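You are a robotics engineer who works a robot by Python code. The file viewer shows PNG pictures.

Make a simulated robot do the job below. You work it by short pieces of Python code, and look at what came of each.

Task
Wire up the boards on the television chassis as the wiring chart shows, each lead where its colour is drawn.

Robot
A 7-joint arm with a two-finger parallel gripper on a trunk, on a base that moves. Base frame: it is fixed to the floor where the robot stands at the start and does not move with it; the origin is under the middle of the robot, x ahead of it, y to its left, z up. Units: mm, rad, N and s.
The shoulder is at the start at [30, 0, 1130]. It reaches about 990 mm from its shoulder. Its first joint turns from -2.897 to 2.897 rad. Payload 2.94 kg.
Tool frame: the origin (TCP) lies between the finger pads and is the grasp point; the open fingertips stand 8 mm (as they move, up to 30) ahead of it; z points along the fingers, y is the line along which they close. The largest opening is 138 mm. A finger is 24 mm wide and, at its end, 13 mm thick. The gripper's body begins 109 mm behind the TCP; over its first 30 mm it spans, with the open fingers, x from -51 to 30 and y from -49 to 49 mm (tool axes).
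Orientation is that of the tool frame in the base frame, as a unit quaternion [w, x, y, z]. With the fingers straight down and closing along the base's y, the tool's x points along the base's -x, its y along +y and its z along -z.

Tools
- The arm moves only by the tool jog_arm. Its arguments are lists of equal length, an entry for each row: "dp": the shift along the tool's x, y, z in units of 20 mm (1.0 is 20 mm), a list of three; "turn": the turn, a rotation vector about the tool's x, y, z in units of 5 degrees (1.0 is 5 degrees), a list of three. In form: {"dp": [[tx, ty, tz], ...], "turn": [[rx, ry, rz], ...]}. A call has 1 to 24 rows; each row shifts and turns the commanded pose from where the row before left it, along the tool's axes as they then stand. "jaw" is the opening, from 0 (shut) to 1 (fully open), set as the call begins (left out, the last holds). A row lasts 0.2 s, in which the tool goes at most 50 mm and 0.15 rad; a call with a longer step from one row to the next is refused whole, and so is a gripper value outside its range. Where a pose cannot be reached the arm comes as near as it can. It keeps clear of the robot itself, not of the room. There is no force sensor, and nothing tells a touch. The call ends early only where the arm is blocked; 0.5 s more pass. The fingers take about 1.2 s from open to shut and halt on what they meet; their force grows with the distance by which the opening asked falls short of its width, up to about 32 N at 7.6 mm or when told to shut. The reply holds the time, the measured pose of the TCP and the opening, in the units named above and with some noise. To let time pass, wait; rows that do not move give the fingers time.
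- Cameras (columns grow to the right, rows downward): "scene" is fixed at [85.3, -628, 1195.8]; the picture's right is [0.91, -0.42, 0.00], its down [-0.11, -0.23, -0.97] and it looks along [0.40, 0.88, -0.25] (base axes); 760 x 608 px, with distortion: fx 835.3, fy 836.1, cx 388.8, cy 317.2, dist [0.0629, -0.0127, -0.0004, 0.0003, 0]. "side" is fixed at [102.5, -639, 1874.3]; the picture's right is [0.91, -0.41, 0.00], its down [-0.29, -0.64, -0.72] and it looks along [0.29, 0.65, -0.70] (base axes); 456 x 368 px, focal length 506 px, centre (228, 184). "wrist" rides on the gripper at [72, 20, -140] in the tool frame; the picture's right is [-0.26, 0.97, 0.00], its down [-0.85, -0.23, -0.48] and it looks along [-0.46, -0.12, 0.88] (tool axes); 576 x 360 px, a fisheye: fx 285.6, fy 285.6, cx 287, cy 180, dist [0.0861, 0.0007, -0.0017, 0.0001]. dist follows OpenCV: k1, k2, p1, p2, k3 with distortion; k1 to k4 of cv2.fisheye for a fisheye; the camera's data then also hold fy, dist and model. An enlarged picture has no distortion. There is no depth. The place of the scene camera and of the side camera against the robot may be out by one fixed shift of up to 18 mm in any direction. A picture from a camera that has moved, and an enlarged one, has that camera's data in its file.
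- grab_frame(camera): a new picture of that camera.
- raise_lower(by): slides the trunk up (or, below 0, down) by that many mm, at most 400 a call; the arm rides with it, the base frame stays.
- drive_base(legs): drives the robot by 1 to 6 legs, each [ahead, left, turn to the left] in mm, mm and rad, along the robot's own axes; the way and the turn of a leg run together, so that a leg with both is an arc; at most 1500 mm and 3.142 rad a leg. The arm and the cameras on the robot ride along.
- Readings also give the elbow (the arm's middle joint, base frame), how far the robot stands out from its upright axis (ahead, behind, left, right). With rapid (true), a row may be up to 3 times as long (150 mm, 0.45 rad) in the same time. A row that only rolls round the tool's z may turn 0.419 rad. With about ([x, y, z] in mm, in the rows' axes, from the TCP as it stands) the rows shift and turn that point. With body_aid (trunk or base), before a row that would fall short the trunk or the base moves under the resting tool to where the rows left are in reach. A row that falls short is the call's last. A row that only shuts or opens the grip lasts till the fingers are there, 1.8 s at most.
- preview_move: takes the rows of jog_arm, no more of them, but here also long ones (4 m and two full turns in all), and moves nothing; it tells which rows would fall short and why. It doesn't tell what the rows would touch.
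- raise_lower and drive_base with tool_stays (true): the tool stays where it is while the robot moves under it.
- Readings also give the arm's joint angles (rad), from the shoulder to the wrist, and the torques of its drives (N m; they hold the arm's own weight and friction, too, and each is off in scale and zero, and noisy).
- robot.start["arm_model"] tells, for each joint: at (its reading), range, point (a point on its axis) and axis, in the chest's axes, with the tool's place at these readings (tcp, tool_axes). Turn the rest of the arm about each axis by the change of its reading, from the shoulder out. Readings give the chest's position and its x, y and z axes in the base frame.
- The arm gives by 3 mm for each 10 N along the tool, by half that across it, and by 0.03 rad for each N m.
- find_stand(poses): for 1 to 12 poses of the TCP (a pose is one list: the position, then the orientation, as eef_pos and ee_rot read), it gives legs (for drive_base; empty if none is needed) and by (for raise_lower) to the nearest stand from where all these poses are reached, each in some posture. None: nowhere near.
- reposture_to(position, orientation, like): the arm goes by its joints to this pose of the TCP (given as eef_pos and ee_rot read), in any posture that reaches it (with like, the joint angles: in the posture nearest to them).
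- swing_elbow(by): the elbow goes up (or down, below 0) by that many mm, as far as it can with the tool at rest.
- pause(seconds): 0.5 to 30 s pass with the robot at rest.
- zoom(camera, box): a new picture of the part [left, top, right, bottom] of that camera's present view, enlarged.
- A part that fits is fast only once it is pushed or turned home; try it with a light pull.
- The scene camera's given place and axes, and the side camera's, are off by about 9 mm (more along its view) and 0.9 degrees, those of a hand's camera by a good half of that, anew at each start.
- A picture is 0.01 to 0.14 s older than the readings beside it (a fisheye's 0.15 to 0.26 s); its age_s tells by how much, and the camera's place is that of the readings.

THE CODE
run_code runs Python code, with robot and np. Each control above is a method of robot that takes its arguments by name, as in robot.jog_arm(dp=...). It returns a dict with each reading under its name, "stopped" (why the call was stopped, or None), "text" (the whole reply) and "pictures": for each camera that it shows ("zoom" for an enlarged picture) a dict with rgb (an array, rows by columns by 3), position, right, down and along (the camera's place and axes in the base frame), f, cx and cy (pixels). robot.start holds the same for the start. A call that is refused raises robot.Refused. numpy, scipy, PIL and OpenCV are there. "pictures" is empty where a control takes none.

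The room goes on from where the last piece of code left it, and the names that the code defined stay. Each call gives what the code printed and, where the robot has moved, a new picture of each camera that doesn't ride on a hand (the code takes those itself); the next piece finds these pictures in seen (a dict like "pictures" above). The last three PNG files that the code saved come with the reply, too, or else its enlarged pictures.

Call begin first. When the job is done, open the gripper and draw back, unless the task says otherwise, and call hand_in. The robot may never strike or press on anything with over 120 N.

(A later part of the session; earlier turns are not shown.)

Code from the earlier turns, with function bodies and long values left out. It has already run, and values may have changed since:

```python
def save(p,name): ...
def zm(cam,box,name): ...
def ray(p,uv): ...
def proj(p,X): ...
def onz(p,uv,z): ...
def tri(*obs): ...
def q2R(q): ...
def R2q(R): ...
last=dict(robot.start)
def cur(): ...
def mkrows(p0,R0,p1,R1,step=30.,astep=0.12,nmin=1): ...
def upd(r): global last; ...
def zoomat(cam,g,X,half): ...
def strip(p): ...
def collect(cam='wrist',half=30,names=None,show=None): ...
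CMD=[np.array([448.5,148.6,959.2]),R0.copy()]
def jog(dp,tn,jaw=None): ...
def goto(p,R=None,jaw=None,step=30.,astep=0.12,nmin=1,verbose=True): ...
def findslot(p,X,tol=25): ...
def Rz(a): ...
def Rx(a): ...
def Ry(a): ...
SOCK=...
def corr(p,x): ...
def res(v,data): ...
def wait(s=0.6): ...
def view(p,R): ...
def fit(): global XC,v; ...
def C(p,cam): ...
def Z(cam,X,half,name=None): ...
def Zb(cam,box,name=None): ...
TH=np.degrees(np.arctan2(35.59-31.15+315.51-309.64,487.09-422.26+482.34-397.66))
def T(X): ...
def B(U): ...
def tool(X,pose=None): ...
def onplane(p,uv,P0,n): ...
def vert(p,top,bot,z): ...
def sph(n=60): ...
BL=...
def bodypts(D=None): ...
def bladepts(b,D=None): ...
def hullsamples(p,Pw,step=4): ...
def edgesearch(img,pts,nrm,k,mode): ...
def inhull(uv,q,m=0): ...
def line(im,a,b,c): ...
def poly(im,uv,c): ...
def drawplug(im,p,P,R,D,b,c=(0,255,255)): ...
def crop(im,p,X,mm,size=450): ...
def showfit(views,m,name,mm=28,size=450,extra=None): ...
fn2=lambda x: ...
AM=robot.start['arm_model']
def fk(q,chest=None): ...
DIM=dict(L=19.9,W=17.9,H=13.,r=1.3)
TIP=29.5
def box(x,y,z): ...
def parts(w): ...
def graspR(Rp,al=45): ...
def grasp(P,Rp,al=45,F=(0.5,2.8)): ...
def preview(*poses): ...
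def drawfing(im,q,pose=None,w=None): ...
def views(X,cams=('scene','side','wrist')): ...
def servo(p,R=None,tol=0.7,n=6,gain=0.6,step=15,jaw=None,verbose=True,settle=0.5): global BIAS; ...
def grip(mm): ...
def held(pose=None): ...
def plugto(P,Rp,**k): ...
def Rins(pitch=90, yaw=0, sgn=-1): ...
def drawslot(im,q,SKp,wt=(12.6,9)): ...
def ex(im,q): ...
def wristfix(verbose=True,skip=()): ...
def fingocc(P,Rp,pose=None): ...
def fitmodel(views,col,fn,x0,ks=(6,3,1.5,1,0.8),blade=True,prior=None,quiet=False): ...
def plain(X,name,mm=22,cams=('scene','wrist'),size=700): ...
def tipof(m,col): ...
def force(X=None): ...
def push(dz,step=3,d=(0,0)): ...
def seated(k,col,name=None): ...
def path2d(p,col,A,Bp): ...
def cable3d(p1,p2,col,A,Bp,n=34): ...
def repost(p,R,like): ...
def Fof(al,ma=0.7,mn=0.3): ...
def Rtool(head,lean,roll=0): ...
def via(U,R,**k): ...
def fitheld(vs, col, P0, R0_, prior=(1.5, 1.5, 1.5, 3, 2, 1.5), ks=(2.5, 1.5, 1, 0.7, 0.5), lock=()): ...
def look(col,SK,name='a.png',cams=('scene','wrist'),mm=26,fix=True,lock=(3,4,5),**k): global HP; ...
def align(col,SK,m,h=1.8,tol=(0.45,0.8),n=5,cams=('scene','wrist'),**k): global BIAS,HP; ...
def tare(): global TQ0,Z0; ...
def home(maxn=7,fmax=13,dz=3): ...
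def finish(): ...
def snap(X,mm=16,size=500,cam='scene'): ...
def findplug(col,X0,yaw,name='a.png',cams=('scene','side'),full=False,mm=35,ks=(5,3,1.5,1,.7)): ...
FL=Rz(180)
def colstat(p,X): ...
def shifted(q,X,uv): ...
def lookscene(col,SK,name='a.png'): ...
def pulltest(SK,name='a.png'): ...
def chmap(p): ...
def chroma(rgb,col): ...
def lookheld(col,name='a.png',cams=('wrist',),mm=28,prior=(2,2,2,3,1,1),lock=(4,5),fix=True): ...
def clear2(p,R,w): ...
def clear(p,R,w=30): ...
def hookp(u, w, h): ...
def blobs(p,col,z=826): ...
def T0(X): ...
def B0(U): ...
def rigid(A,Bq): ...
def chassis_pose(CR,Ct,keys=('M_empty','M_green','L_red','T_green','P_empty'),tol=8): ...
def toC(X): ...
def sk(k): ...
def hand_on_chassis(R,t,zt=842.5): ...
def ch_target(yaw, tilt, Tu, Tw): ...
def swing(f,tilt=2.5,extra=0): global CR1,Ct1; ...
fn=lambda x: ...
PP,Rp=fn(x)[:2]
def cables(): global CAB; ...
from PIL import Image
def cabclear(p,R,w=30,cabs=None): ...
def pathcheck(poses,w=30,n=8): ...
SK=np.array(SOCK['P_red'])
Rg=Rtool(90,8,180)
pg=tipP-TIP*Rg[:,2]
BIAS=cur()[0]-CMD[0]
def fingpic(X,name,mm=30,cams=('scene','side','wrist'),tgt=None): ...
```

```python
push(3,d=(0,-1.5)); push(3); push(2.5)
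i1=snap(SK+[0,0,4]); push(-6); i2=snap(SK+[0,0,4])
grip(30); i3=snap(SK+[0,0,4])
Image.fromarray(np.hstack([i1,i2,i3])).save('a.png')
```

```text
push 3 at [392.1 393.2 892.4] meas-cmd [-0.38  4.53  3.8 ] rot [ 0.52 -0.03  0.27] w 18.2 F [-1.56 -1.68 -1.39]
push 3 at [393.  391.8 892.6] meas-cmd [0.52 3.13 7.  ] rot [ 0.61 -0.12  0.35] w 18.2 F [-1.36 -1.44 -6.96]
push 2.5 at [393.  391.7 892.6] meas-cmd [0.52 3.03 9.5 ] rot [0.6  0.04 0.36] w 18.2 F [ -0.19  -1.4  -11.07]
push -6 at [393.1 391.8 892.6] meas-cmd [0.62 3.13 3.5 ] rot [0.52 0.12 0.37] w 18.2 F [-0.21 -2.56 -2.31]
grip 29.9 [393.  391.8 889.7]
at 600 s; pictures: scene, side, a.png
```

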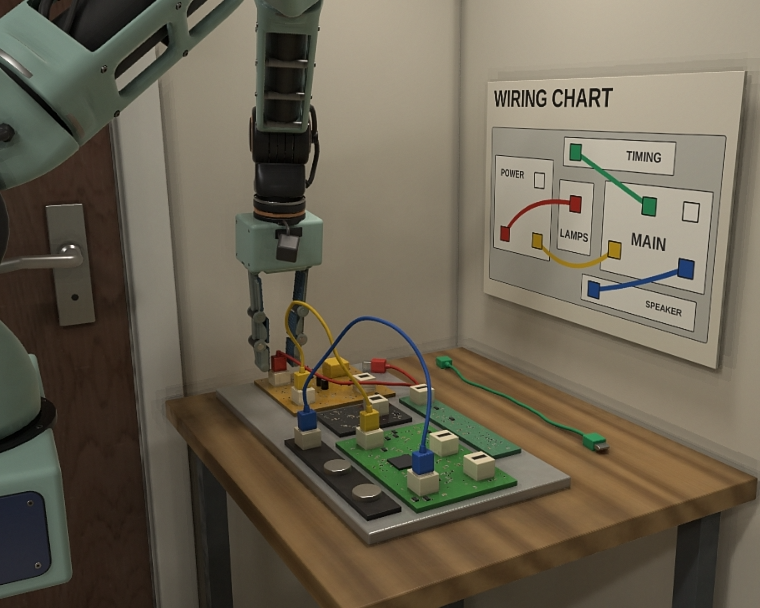

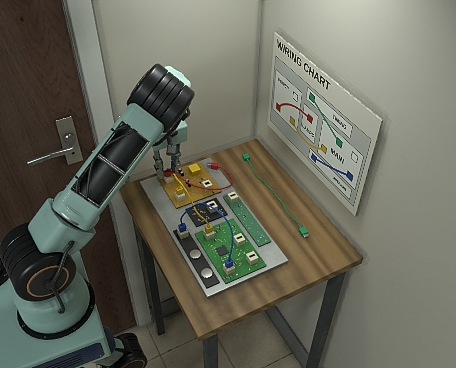

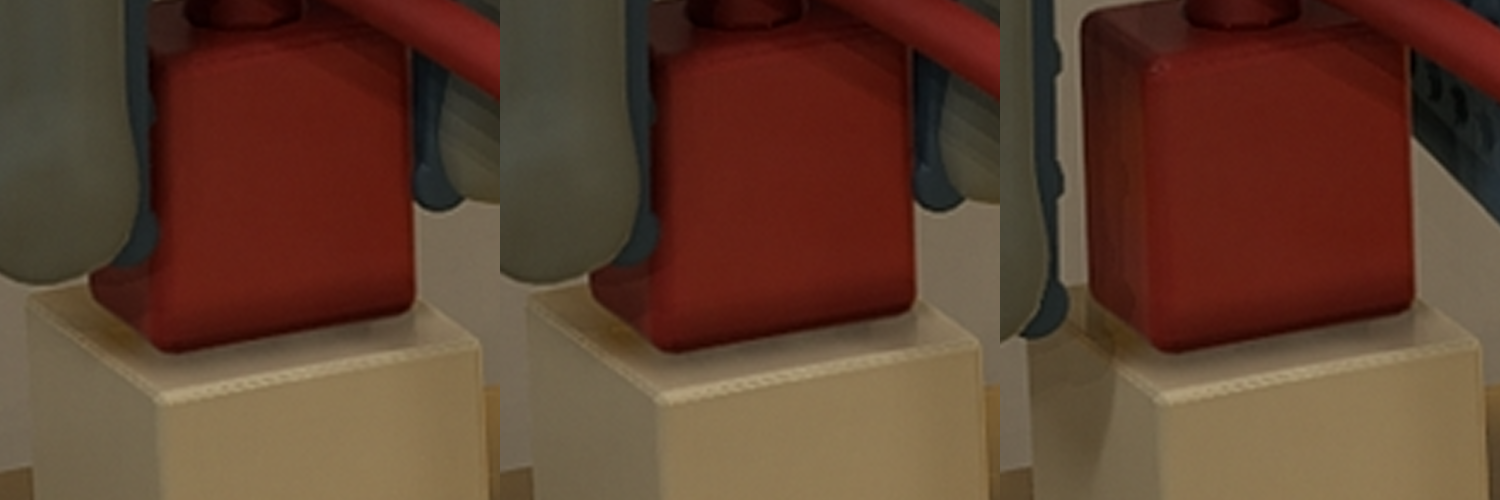

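```python
goto(CMD[0]+[0,0,50],step=12); goto(CMD[0]+[0,0,70],step=25); wait(0.7)
print(seated('P_red','red'))
Xr=PP.copy()
vs=views(Xr,('scene','side','wrist'))
fn=lambda x:(x[:3],Rz(x[3])@Ry(x[4])@Rx(x[5]),DIM,BL['red'])
x=fitmodel(vs[:2],'red',fn,[*Xr,145.9,0,92],blade=False,ks=(3,1.5,1,.7)); showfit(vs,fn(x),'a.png',mm=35,size=520); print(T(x[:3]),x[3]-TH)
PP,Rp=fn(x)[:2]
```

```text
at [392.8 390.9 939.5] err [0.32 2.23 0.4 ] rot err deg [0.03 0.27 0.38] w 29.9 t 601.3 q [-0.13  0.77  0.9   1.72 -0.63  0.88 -0.39]
at [ 393.1  390.4 1011.1] err [0.62 1.73 2.  ] rot err deg [0.19 0.12 0.29] w 29.9 t 602.4 q [-0.07  0.68  1.    1.66 -0.55  1.02 -0.44]
fit [ 0.51  0.55 -0.18] n [85, 27] med 0.121
[ 0.51  0.55 -0.18]
fit [535.1  389.62 840.23 145.68  -0.54  93.43] n [85, 38] med 0.068
[560.64 351.88 840.23] 141.73871380578075
at 603 s; pictures: scene, side, a.png
```

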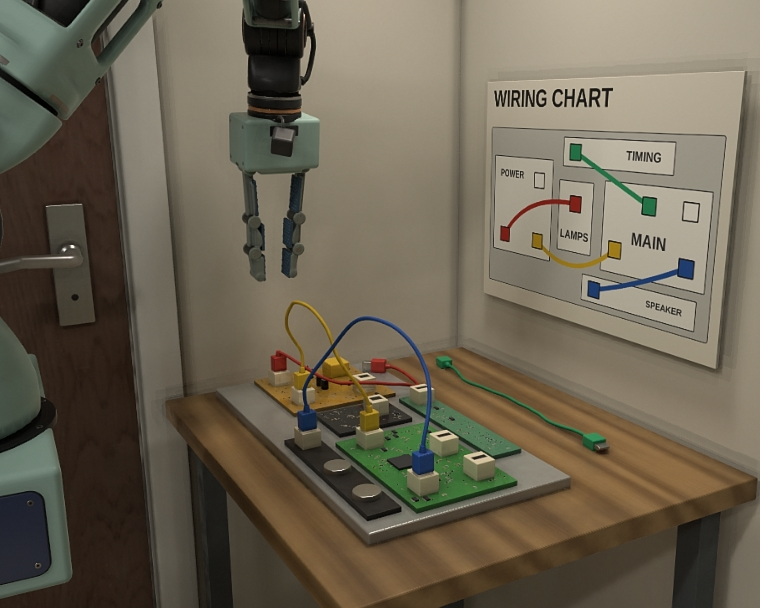

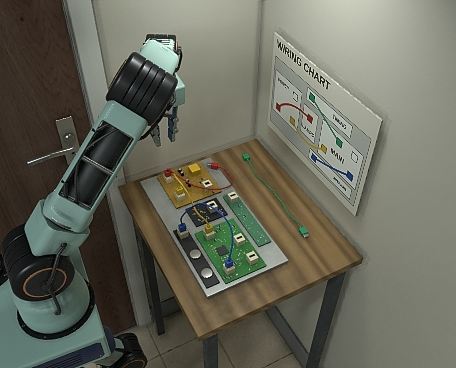

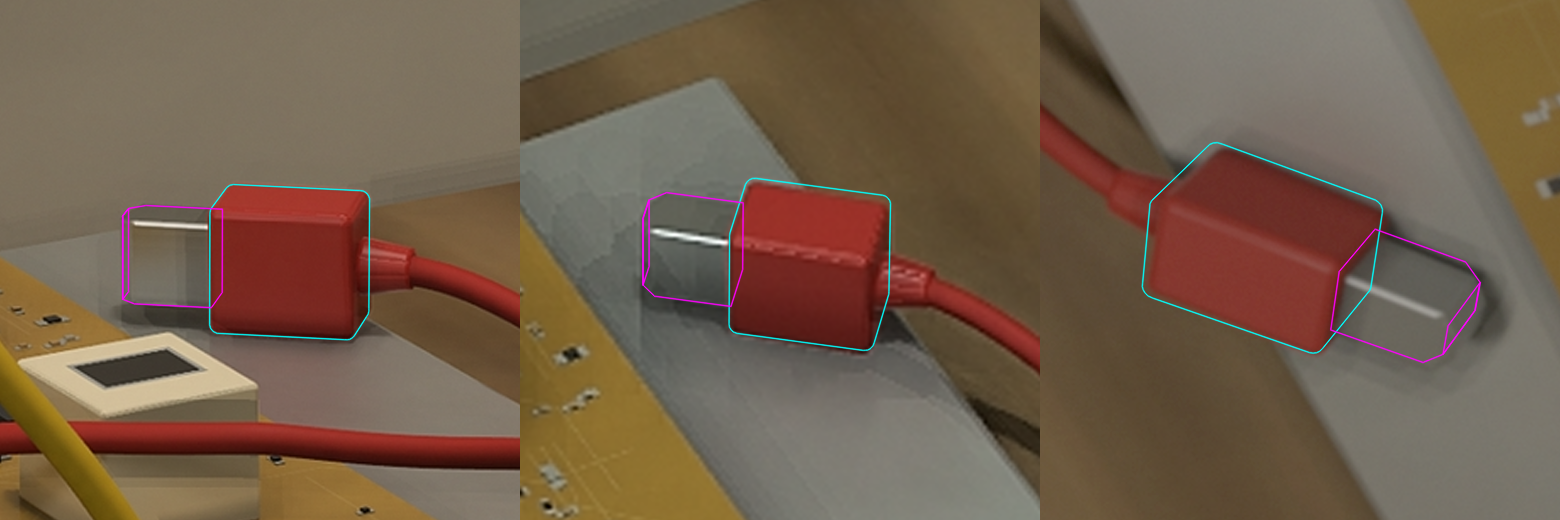

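```python
Rg=Rtool(141.7,10,180); tipP=PP+[0,0,-1.5]; pg=tipP-TIP*Rg[:,2]
CAB['red']=B(np.array([[417,362,882],[462,303,862],[502,257,854],[560,257,842],[585,300,832]],float))
W=[(pg+[0,0,130],Rg),(pg+[0,0,30],Rg),(pg,Rg)]
pathcheck(W,26); preview(*W)
goto(*W[0],jaw=25/138); goto(W[1][0]-BIAS,Rg,step=20); wait(0.8); BIAS=cur()[0]-CMD[0]
fingpic(PP+[0,0,10],'a.png',mm=42,tgt=(pg,Rg))
```

```text
leg to [565. 349. 998.] walls/height [ 80.  34. 147.] {'yel': ('fr', 106), 'blue': ('cam', 186), 'red': ('fr', 95)}
leg to [565. 349. 898.] walls/height [80. 35. 47.] {'yel': ('fr', 123), 'blue': ('body', 227), 'red': ('fr', 51)}
leg to [565. 349. 868.] walls/height [80. 35. 17.] {'yel': ('fr', 124), 'blue': ('body', 221), 'red': ('fr', 39)}
every row is in reach
at [540.5 390.5 998.7] err [1.17 3.77 0.91] rot err deg [0.14 0.28 0.25] w 24.6 t 605.2 q [-0.21  1.14  1.06  0.85 -0.73  1.52 -1.63]
at [539.4 386.6 896.6] err [-0.71  1.74 -0.51] rot err deg [-0.02  0.21  0.04] w 24.6 t 606.8 q [-0.17  1.24  1.02  0.99 -0.79  1.33 -1.6 ]
at 608 s; pictures: scene, side, a.png
```

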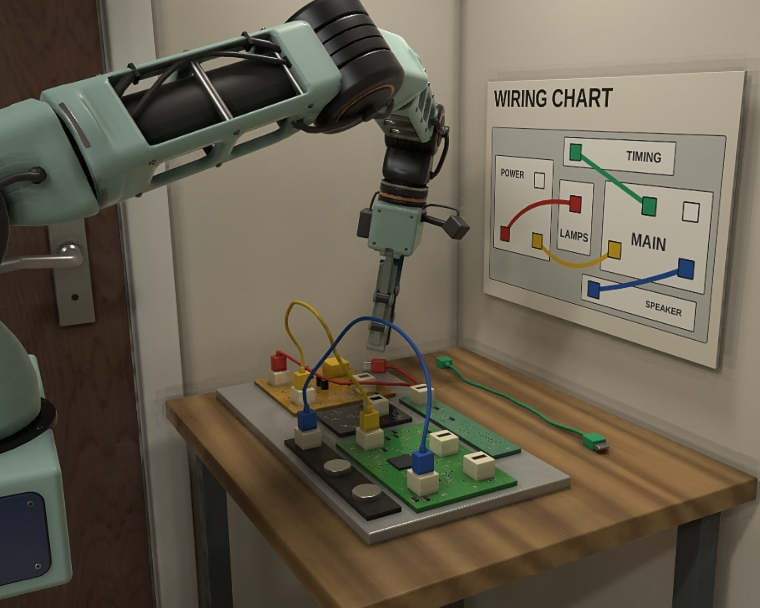

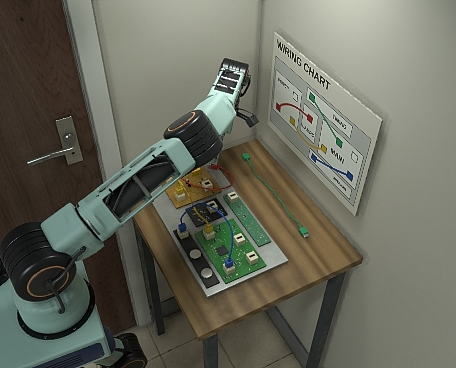

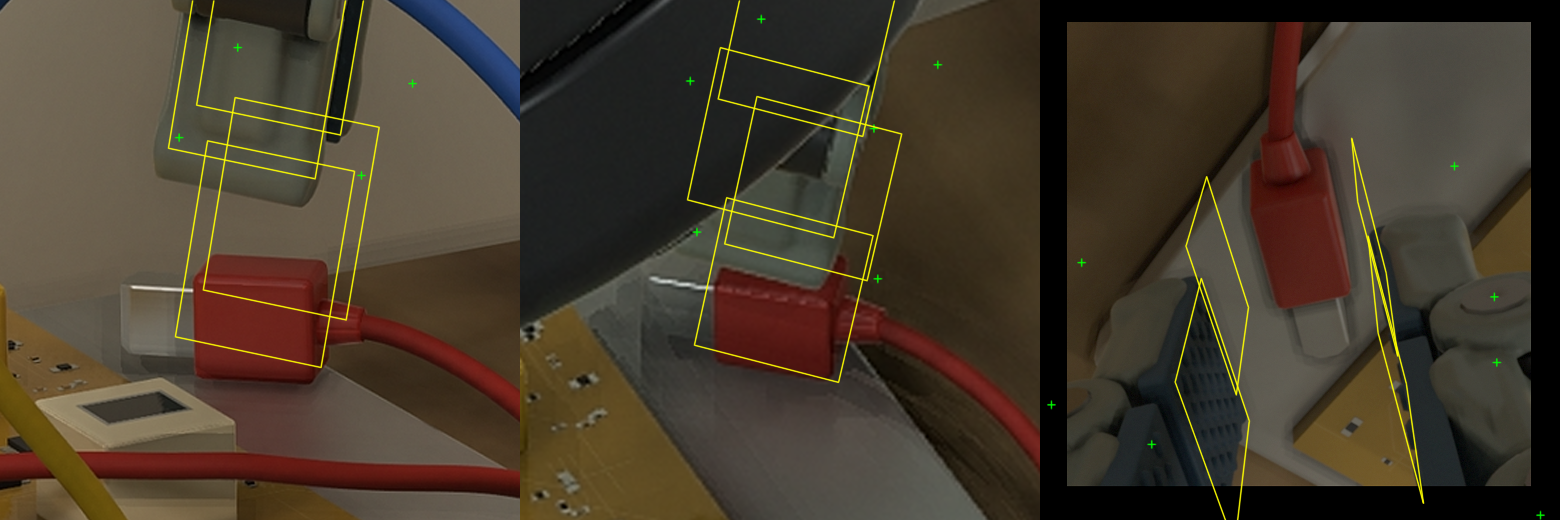

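```python
servo(pg,Rg,tol=1.0,step=12,n=3); grip(0)
p,R=cur(); HP=(PP-p)@R; HR=Rg.T@(Rz(TH+141.7)@Rx(90))
goto(CMD[0]+[0,0,22],step=10); wait(0.7); print(last['elbow'])
P_,R_=held(); showfit(views(P_),(P_,R_,DIM,BL['red']),'a.png',mm=35,size=520,extra=drawfing);
```

```text
servo 3 at [540.9 387.6 867.7] err [ 1.57  0.87 -0.09] rot [-0.05  0.1   0.04] bias [-1.3   2.49  0.81] w 24.6 tq [  0.48 -14.93   4.67  -5.37   0.08  -0.05   0.09]
grip 12.9 [541.1 386.4 867.5]
at [540.2 386.5 889. ] err [-0.99  1.93  0.08] rot err deg [ 0.13 -0.07  0.02] w 12.9 t 613.4 q [-0.17  1.25  1.    0.99 -0.79  1.32 -1.6 ]
[368.0, 89.7, 1226.6]
at 614 s; pictures: scene, side, a.png
```

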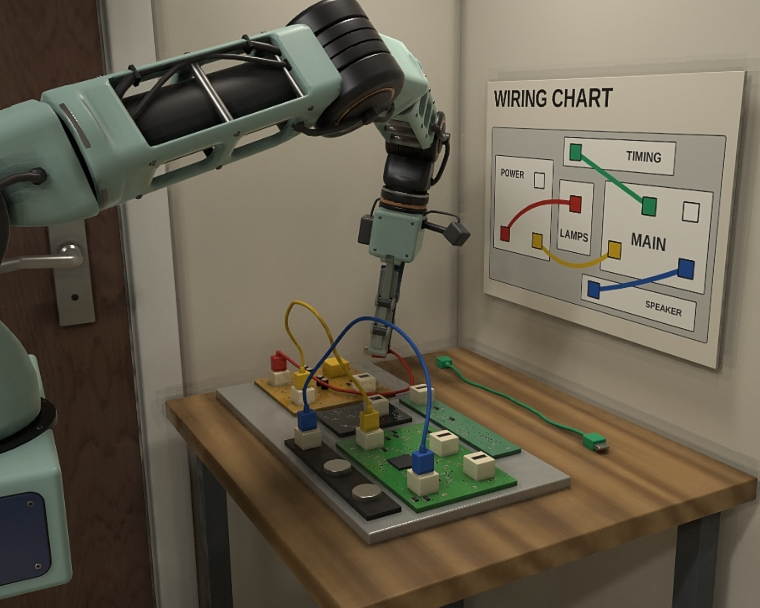

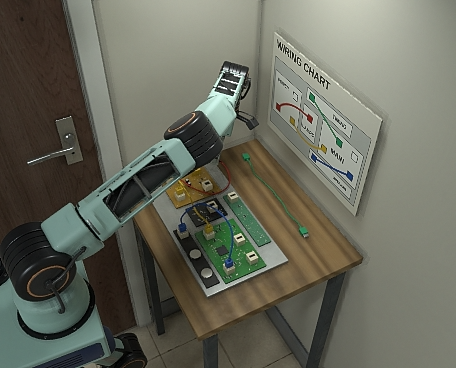

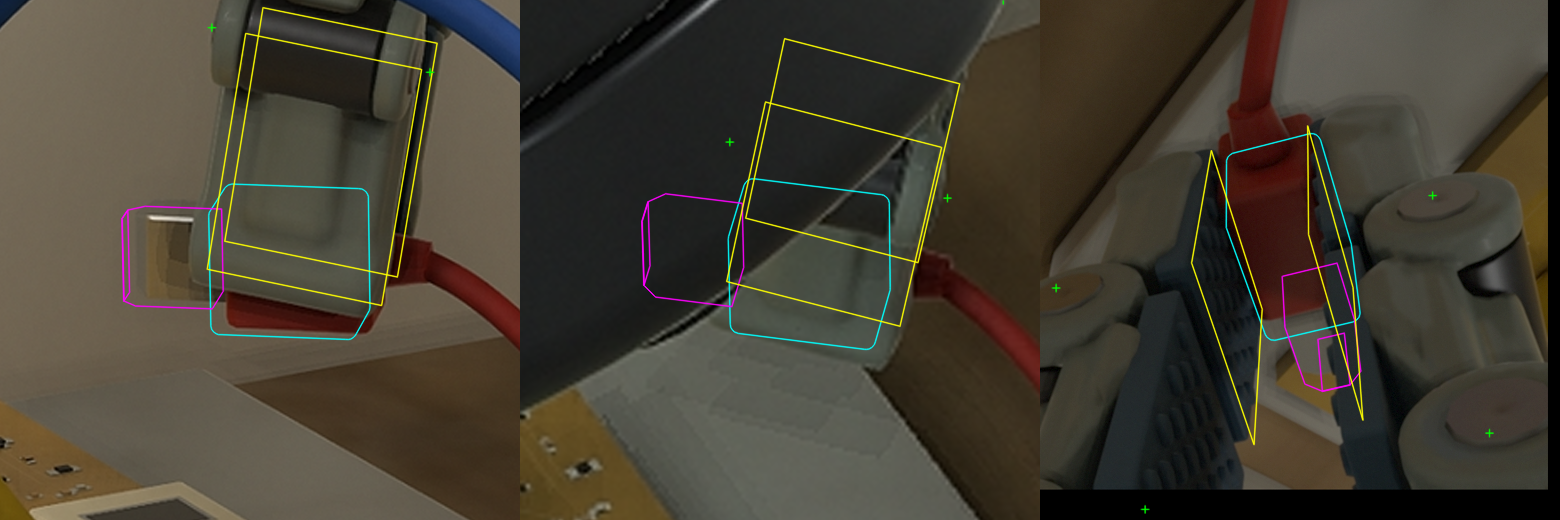

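```python
P_,R_=held(); HP=HP+CMD[1].T@(-R_[:,0]*2.5+np.array([0,0,0.8]))
Rn=Rtool(95,10,180)
pathcheck([(B([612,303,862])-Rn@HP,Rn)],14)
via([612,303,862],Rn); via([612,303,834],Rn,step=10); wait(0.7)
P_,R_=held(); print(T(P_)); showfit(views(P_),(P_,R_,DIM,BL['red']),'a.png',mm=35,size=520,extra=drawfing);
```

```text
leg to [613. 299. 888.] walls/height [65. 38. 38.] {'yel': ('fr', 131), 'blue': ('cam', 187), 'red': ('fr', 23)}
clear [ 65 108  38]
at [590.2 343.7 889.3] err [-0.83  3.4   0.83] rot err deg [0.25 0.04 0.18] w 12.9 t 616.6 q [-0.07  1.17  0.89  1.1  -0.71  1.11 -0.89]
clear [ 65 108  10]
at [589.3 343.5 860.6] err [-1.73  3.2   0.13] rot err deg [ 0.34 -0.05  0.33] w 12.9 t 617.5 q [-0.07  1.21  0.87  1.1  -0.73  1.07 -0.9 ]
[610.48 306.16 834.35]
at 618 s; pictures: scene, side, a.png
```

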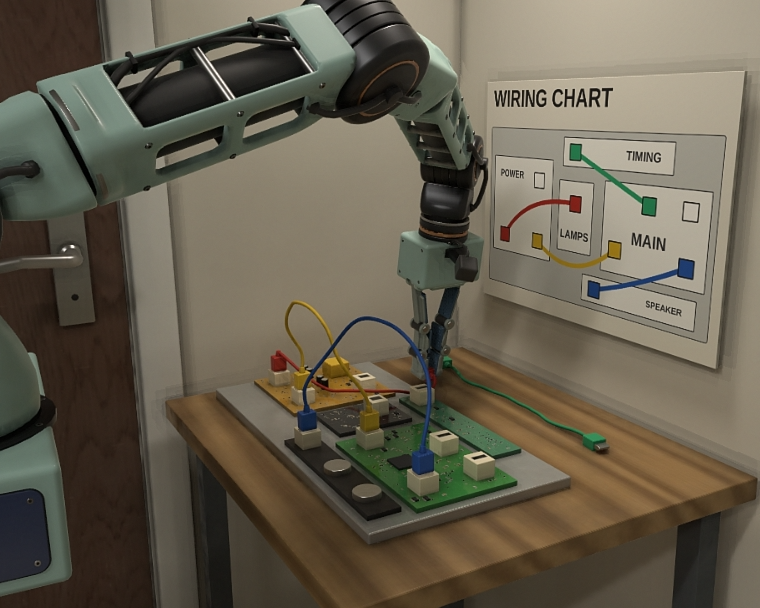

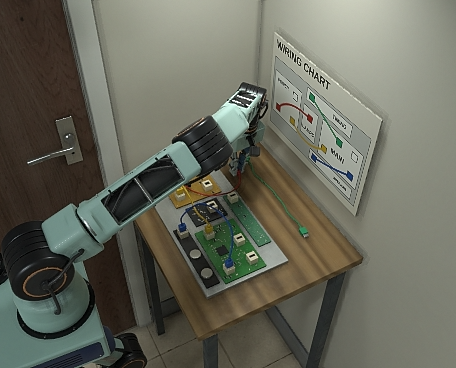

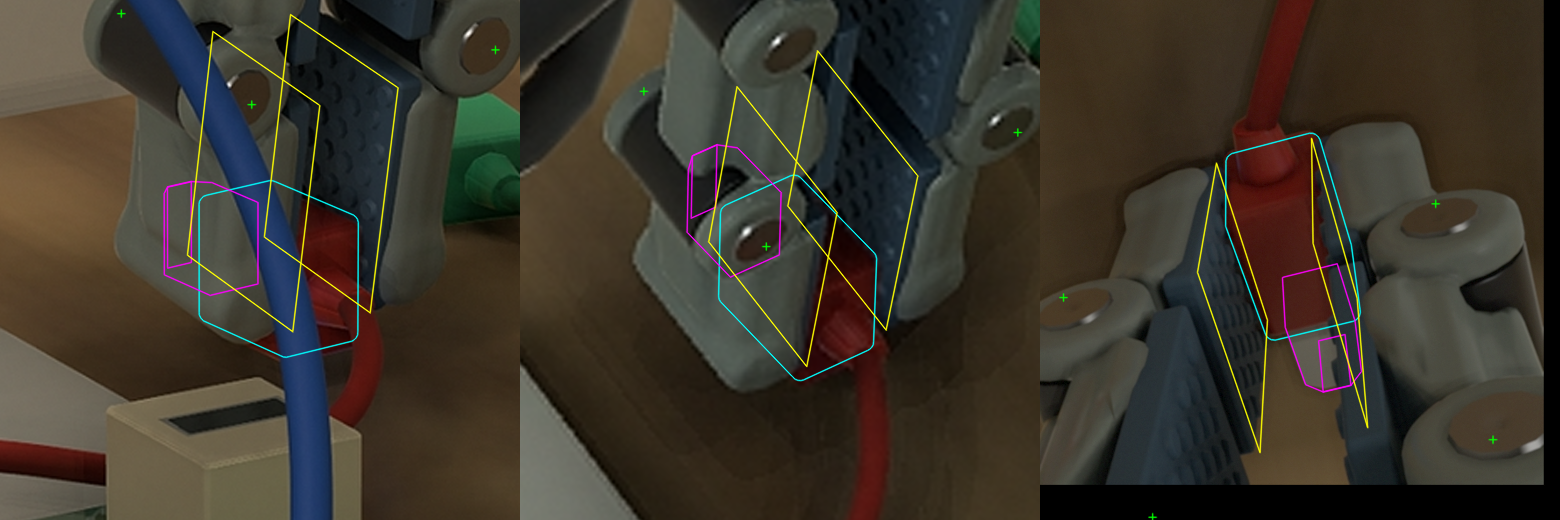

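```python
tare(); push(3); push(2.5,d=(0,0))
grip(24); wait(0.6)
P_,R_=held(); print(T(P_)); showfit(views(P_),(P_,R_,DIM,BL['red']),'a.png',mm=35,size=520,extra=drawfing);
```

```text
tare at [589.3 343.2 860.8] meas-cmd [-1.73  2.9   0.33]
push 3 at [590.2 341.7 856.5] meas-cmd [-0.83  1.4  -0.97] rot [ 0.34 -0.05  0.33] w 12.9 F [ 0.09 -0.12  0.05]
push 2.5 at [591.2 342.3 854.9] meas-cmd [ 0.17  2.   -0.07] rot [ 0.34 -0.05  0.33] w 12.9 F [-0.09 -0.09  0.15]
grip 24.0 [591.2 342.3 854.9]
[612.32 305.14 828.45]
at 624 s; pictures: scene, side, a.png
```

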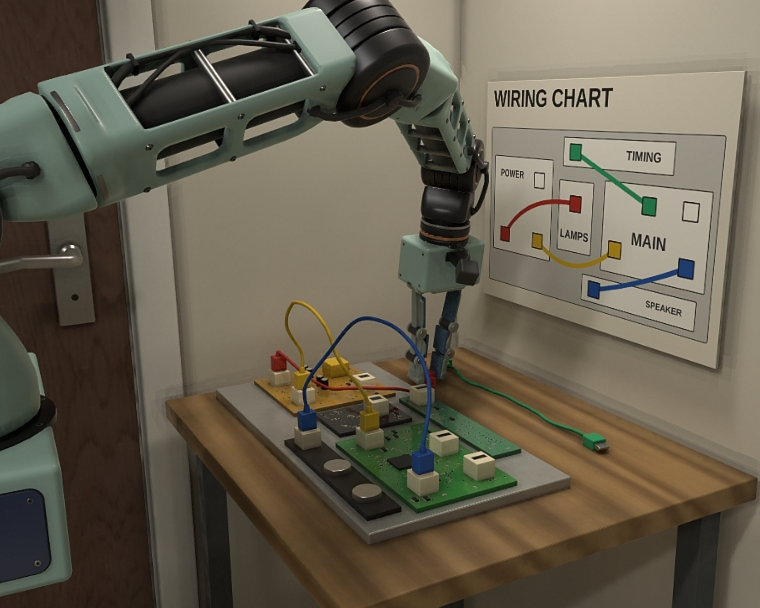

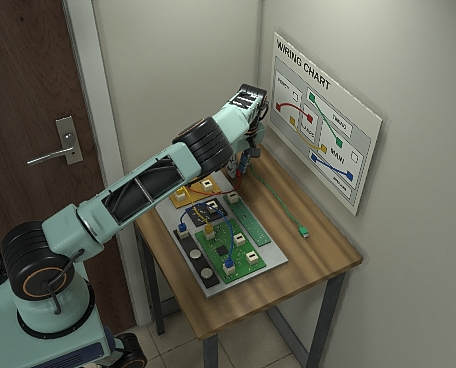

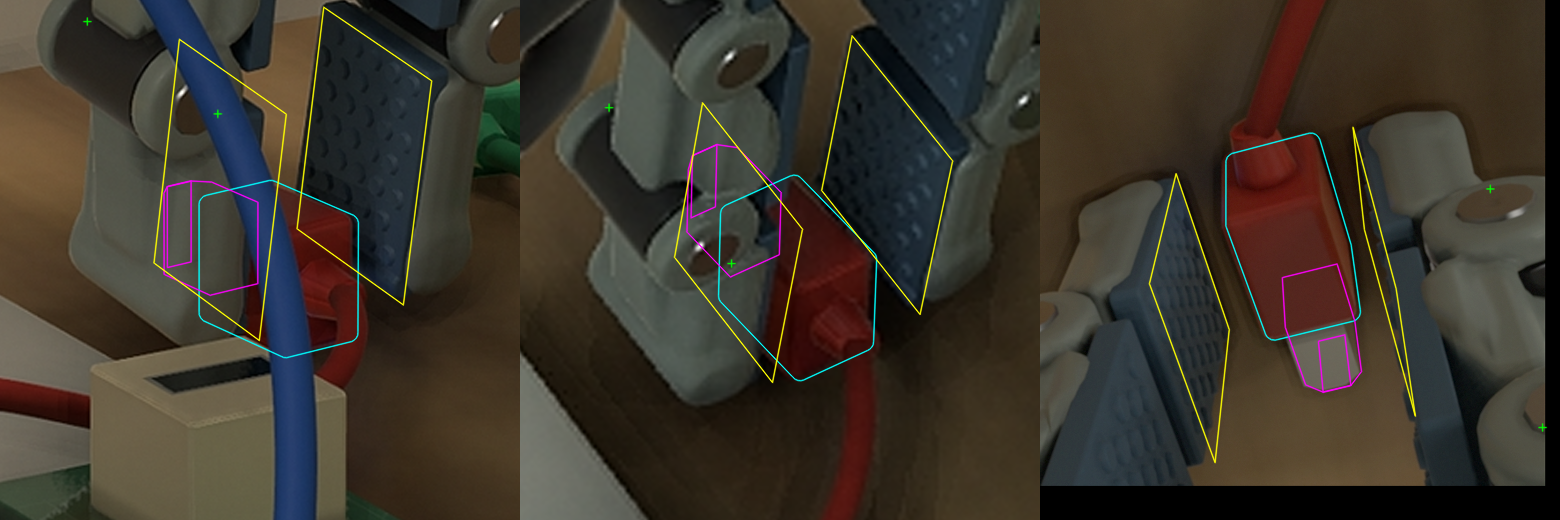

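```python
X0=held()[0]
goto(CMD[0]+[0,0,45],step=15); wait(0.8)
vs=views(X0,('scene','side','wrist'))
fn=lambda x:(x[:3],Rz(x[3])@Ry(x[4])@Rx(x[5]),DIM,BL['red'])
x=fitmodel(vs,'red',fn,[*X0,95+TH,0,90],blade=False,ks=(2,1.5,1,.7),prior=[20,20,5,20,5,10]); showfit(vs,fn(x),'a.png',mm=35,size=520); print(T(x[:3]),x[3]-TH)
PP=x[:3].copy(); hd=x[3]-TH
Rq=Rz(TH+hd)
F=(10-0.7-12.5*np.cos(np.radians(50)), -9+1.5+12.5*np.sin(np.radians(50))); print(F)
pg,Rg=grasp(PP,Rq,50,F); Rg=Rg@FL; print(np.abs(Rg-Rtool(hd,50,180)).max(),clear(pg,Rg,24))
HP=(PP-pg)@Rg; HR=Rg.T@Rq@Rx(90)
SK=np.array(SOCK['L_red']); Ri=Rtool(180,40,0); print('plug axes at insertion',T((Ri@HR).T))
pi=SK+[0,0,10]-Ri@HP; print(clear(pi,Ri,14),cabclear(pi,Ri,14))
Rv1=Rtool(hd,0,180); Rv2=Rtool(180,0,0)
W=[(pg-Rg[:,2]*30+[0,0,10],Rg),(pg,Rg),(B([590,300,900])-Rv1@HP,Rv1),(B([540,260,920])-Rv2@HP,Rv2),(pi+[0,0,25],Ri),(pi,Ri)]
pathcheck(W,24); preview(*W)
```

```text
at [591.8 344.2 900.3] err [0.77 3.9  0.33] rot err deg [ 0.34 -0.05  0.33] w 24.0 t 625.1 q [-0.07  1.15  0.91  1.09 -0.71  1.14 -0.9 ]
fit [590.29 349.37 827.5   99.85   2.17  92.2 ] n [65, 20, 97] med 0.077
[612.93 307.93 827.5 ] 95.90614383523389
(np.float64(1.265154878918258), np.float64(2.075555538987226))
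1.1102230246251565e-16 {'tip': (108, 122, 0), 'kn': (92, 141, 17), 'body': (67, 201, 76), 'cam': (115, 280, 33), 'wrist': (65, 274, 123), 'drum': (45, 298, 139)}
plug axes at insertion [[ 0. -0. -1.]
 [ 1.  0.  0.]
 [ 0. -1.  0.]]
{'tip': (243, 218, 37), 'kn': (198, 207, 57), 'body': (91, 191, 118), 'cam': (183, 198, 193), 'wrist': (60, 195, 192), 'drum': (9, 175, 211)} {'yel': ('fl', 65), 'blue': ('fl', 102), 'red': ('fr', 27)}
leg to [617. 264. 878.] walls/height [ 43. 108.  30.] {'yel': ('fr', 162), 'blue': ('wrist', 148), 'red': ('fr', 15)}
leg to [615. 287. 849.] walls/height [ 43. 122.   0.] {'yel': ('body', 159), 'blue': ('wrist', 148), 'red': ('fr', 0)}
leg to [590. 302. 930.] walls/height [45. 75.  0.] {'yel': ('fr', 140), 'blue': ('wrist', 148), 'red': ('fr', 0)}
leg to [542. 260. 950.] walls/height [92. 75. 81.] {'yel': ('fr', 117), 'blue': ('cam', 156), 'red': ('fr', 63)}
leg to [498. 202. 912.] walls/height [  9. 117.  62.] {'yel': ('fl', 62), 'blue': ('fl', 91), 'red': ('fr', 34)}
leg to [498. 202. 887.] walls/height [  9. 175.  37.] {'yel': ('fl', 61), 'blue': ('fl', 91), 'red': ('fr', 22)}
every row is in reach
at 626 s; pictures: scene, side, a.png
```

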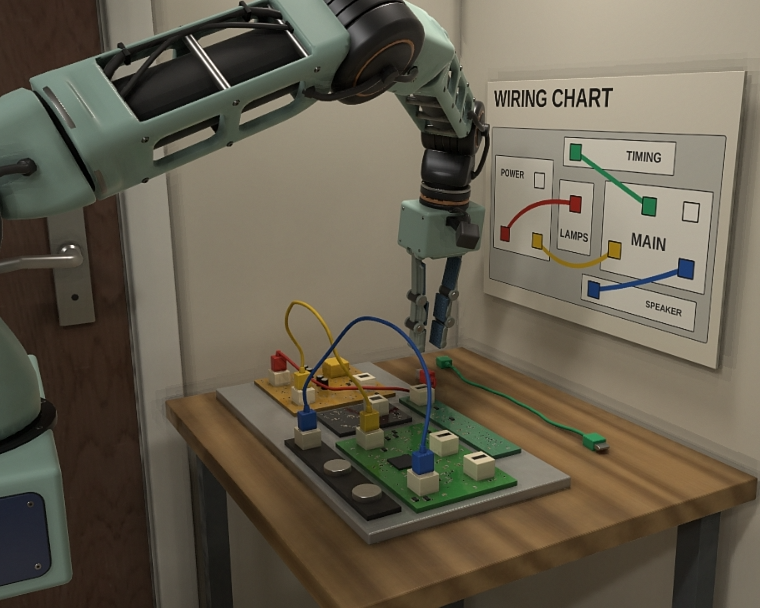

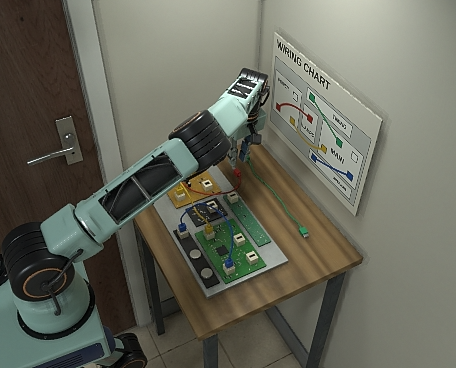

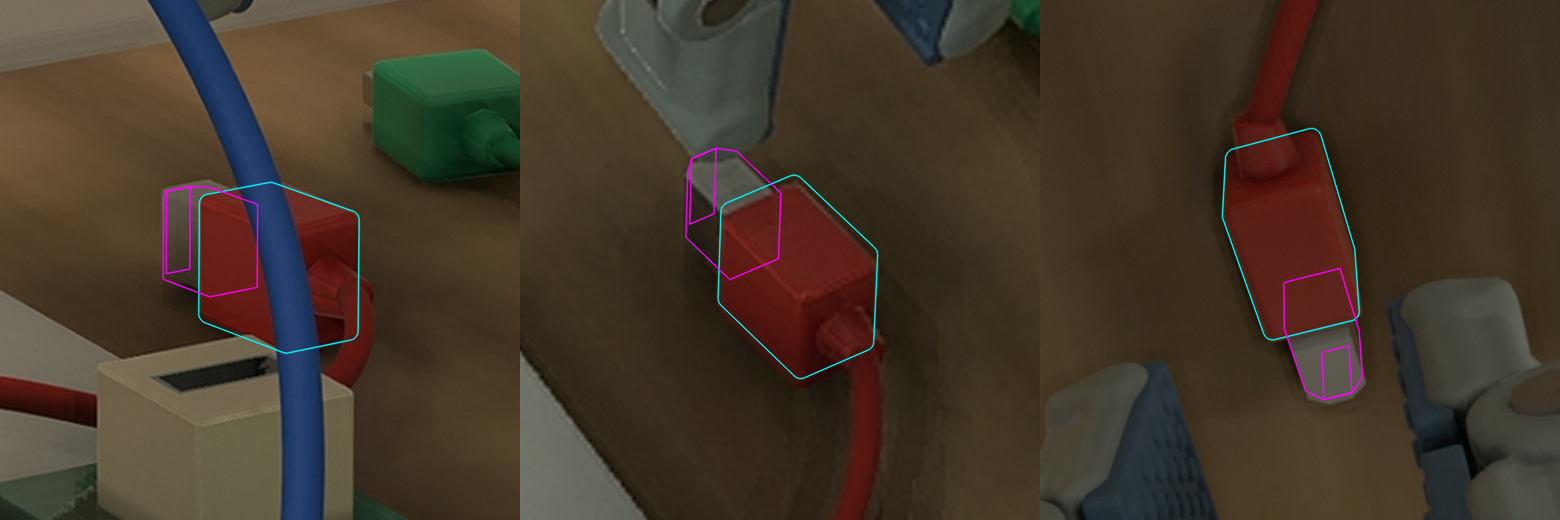

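```python
del CAB['red']
AL=53; PP[2]=828.2
F=(10-0.9-12.5*np.cos(np.radians(AL)), -9+1.5+12.5*np.sin(np.radians(AL)))
pg,Rg=grasp(PP,Rq,AL,F); Rg=Rg@FL; print(clear(pg,Rg,24))
HP=(PP-pg)@Rg; HR=Rg.T@Rq@Rx(90); Ri=Rtool(180,90-AL,0); pi=SK+[0,0,10]-Ri@HP; print(clear(pi,Ri,14))
W=[(pg-Rg[:,2]*12+[0,0,28],Rg),(pg,Rg)]; pathcheck(W,24)
goto(W[0][0]-BIAS,Rg,astep=0.1); wait(0.8); BIAS=cur()[0]-CMD[0]; print(last['elbow'])
fingpic(PP+[0,0,8],'a.png',mm=42,tgt=(pg,Rg))
```

```text
{'tip': (108, 122, 1), 'kn': (92, 142, 16), 'body': (66, 207, 71), 'cam': (115, 282, 25), 'wrist': (65, 283, 113), 'drum': (44, 307, 128)}
{'tip': (244, 218, 37), 'kn': (201, 207, 58), 'body': (98, 191, 125), 'cam': (192, 198, 195), 'wrist': (69, 195, 201), 'drum': (21, 175, 220)}
leg to [616. 277. 884.] walls/height [ 43. 108.  36.] {'yel': ('fr', 162), 'blue': ('wrist', 149)}
leg to [615. 286. 848.] walls/height [ 43. 122.   1.] {'yel': ('body', 158), 'blue': ('wrist', 147)}
at [598.7 317.8 883.2] err [1.71 2.02 0.35] rot err deg [ 0.29  0.22 -0.05] w 24.0 t 627.9 q [ 0.41  1.52  1.26  1.23 -0.44  0.91 -1.42]
[372.6, -114.6, 1137.5]
at 629 s; pictures: scene, side, a.png
```

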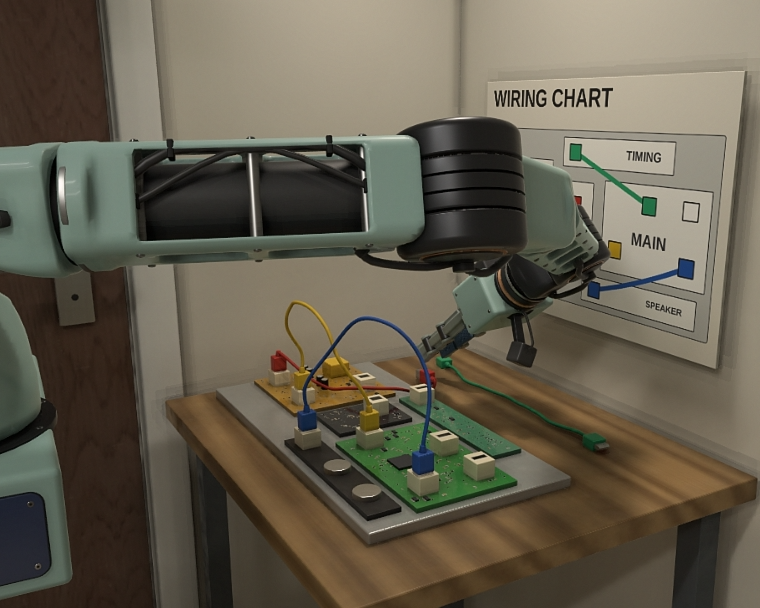

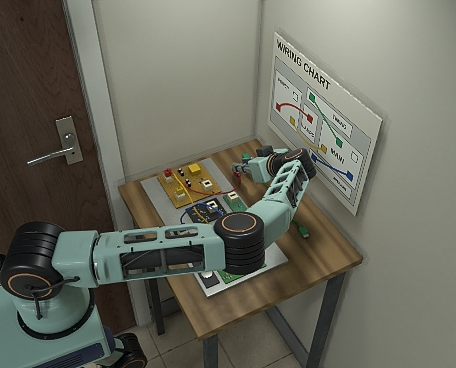

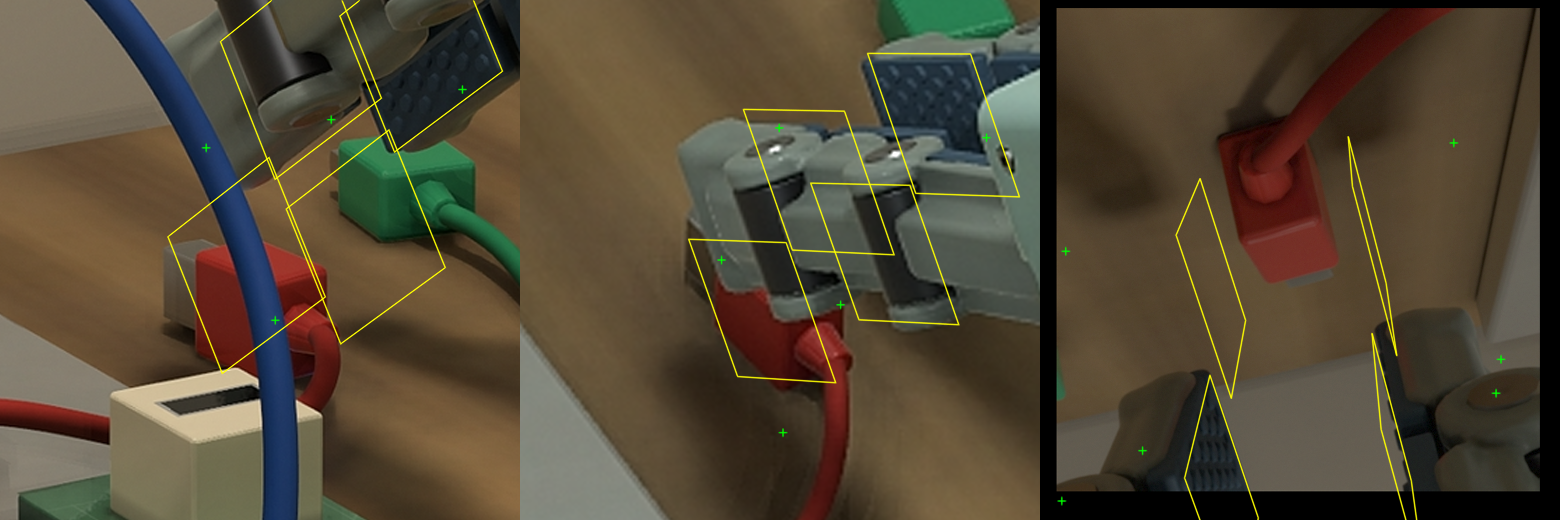

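```python
r=upd(robot.swing_elbow(by=200)); print(r['text']); wait(0.6); print(cur()[0]-CMD[0],last['elbow'],last['joint angles'],last['chest position'])
print(AM['range'])
```

```text
time: 630.6
eef_pos: [597.2, 317.8, 884.2]
ee_rot: [-0.288, 0.682, -0.577, -0.344]
grip_width: 24.0
joint angles: [-0.065, 1.11, 0.182, 1.232, 0.916, 1.068, -2.164]
joint torques: [1.15, -14.6, 2.19, -7.56, 0.66, 0.48, 0.21]
elbow: [365.4, 29.5, 1264.9]
out of reach, approached as far as the arm can: row 1
trunk travel left (down, up): [-350.0, 104.0]
robot x, y, heading: [1.3, -0.4, 0.0]
stands out: [687.0, 283.0, 352.0, 283.0]
chest position: [-0.1, -0.3, 1129.4]
chest axes: [[1.0, 0.0, 0.0], [0.0, 1.0, -0.0002], [0.0, 0.0002, 1.0]]
[0.01 1.62 0.85] [365.4, 29.5, 1264.9] [-0.063, 1.11, 0.183, 1.232, 0.913, 1.066, -2.162] [-0.1, -0.5, 1129.4]
[[-2.86234, 2.86234], [-1.46608, 2.05949], [-2.56563, 2.56563], [0.03491, 2.56563], [-2.86234, 2.86234], [-2.00713, 2.00713], [-3.00197, 3.00197]]
at 631 s; pictures: scene, side
```

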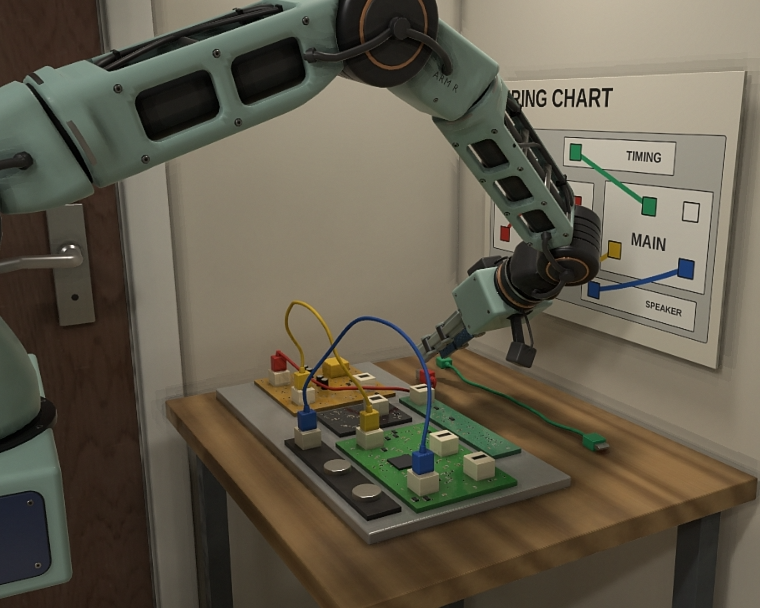

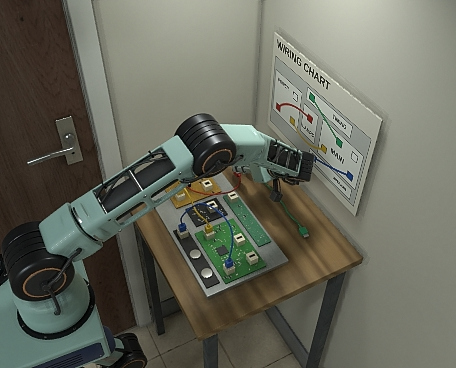

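```python
Rv1=Rtool(hd,0,180); Rv2=Rtool(180,0,0)
W=[(pg,Rg),(B([590,300,900])-Rv1@HP,Rv1),(B([540,260,920])-Rv2@HP,Rv2),(pi+[0,0,25],Ri),(pi,Ri)]
preview(*W)
BIAS=cur()[0]-CMD[0]
goto(pg+[0,0,7]-Rg[:,2]*3-BIAS,Rg,step=10); wait(0.5); BIAS=cur()[0]-CMD[0]
servo(pg,Rg,tol=0.8,step=5,n=4)
fingpic(PP+[0,0,4],'a.png',mm=30)
```

```text
every row is in reach
at [592.9 326.4 855.2] err [-1.55  2.67 -1.19] rot err deg [ 0.25  0.25 -0.13] w 24.0 t 632.3 q [-0.07  1.16  0.2   1.22  0.92  1.03 -2.19]
servo 3 at [594.2 327.  848.3] err [ 0.15 -0.71 -0.14] rot [ 0.36  0.3  -0.02] bias [-0.87  2.97 -0.38] w 24.0 tq [  0.35 -14.88   2.15  -7.55   0.71   0.6    0.1 ]
at 636 s; pictures: scene, side, a.png
```

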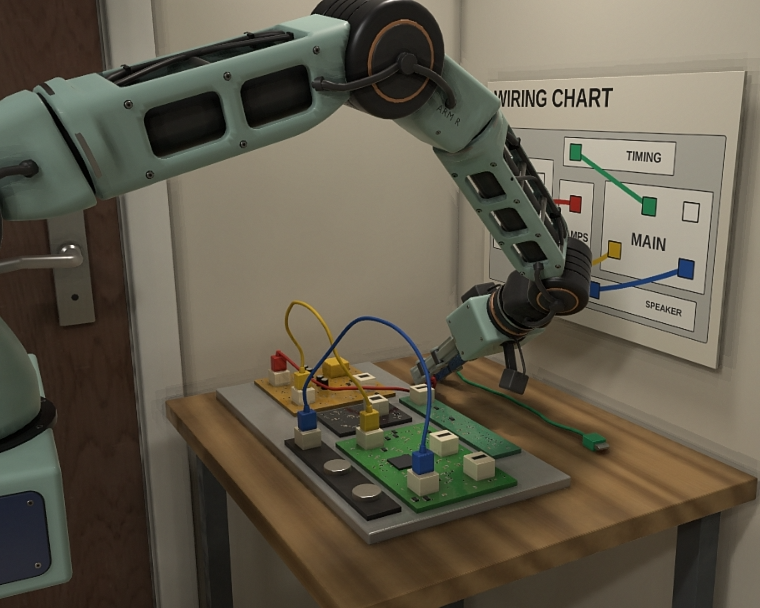

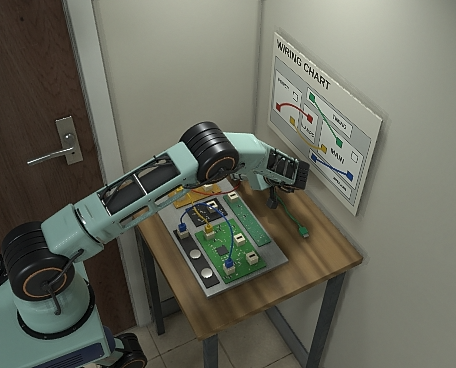

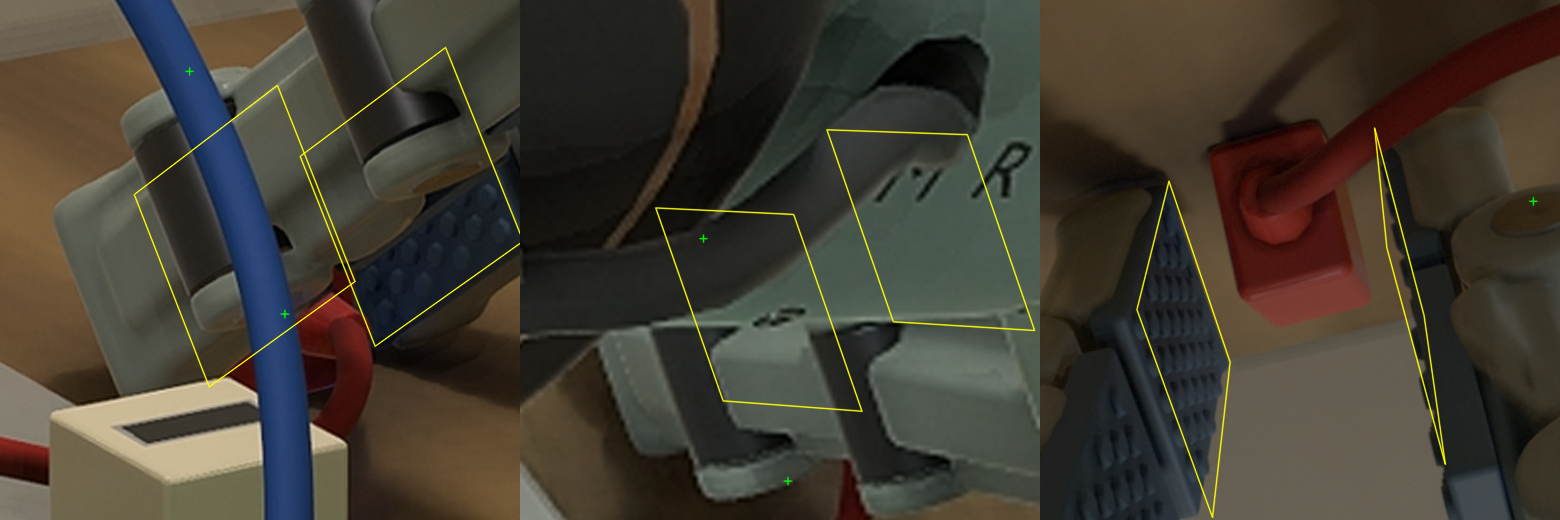

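```python
p,R=cur(); HP=(PP-p)@R; HR=Rg.T@Rq@Rx(90)
grip(0); 
goto(CMD[0]+[0,0,35],step=12); wait(0.7)
P_,R_=held(); showfit(views(P_,('scene','wrist')),(P_,R_,DIM,BL['red']),'a.png',mm=30,size=600,extra=drawfing)
via([590,295,895],Rv1); wait(0.7); print(last['elbow'])
P_,R_=held(); showfit(views(P_,('scene','wrist')),(P_,R_,DIM,BL['red']),'b.png',mm=30,size=600,extra=drawfing);
```

```text
grip 13.3 [594.2 327.  848.3]
at [592.4 327.6 882.2] err [-2.53  2.86 -1.58] rot err deg [0.29 0.22 0.31] w 13.3 t 638.9 q [-0.07  1.11  0.2   1.24  0.9   1.05 -2.15]
clear [92 79 76]
at [566.4 339.7 924.6] err [-1.41  2.26 -0.62] rot err deg [-0.31 -0.19 -0.12] w 13.3 t 642.2 q [-0.74  0.94 -0.33  1.11  0.29  1.13 -1.33]
[267.0, 196.4, 1314.8]
at 643 s; pictures: scene, side, a.png, b.png
```

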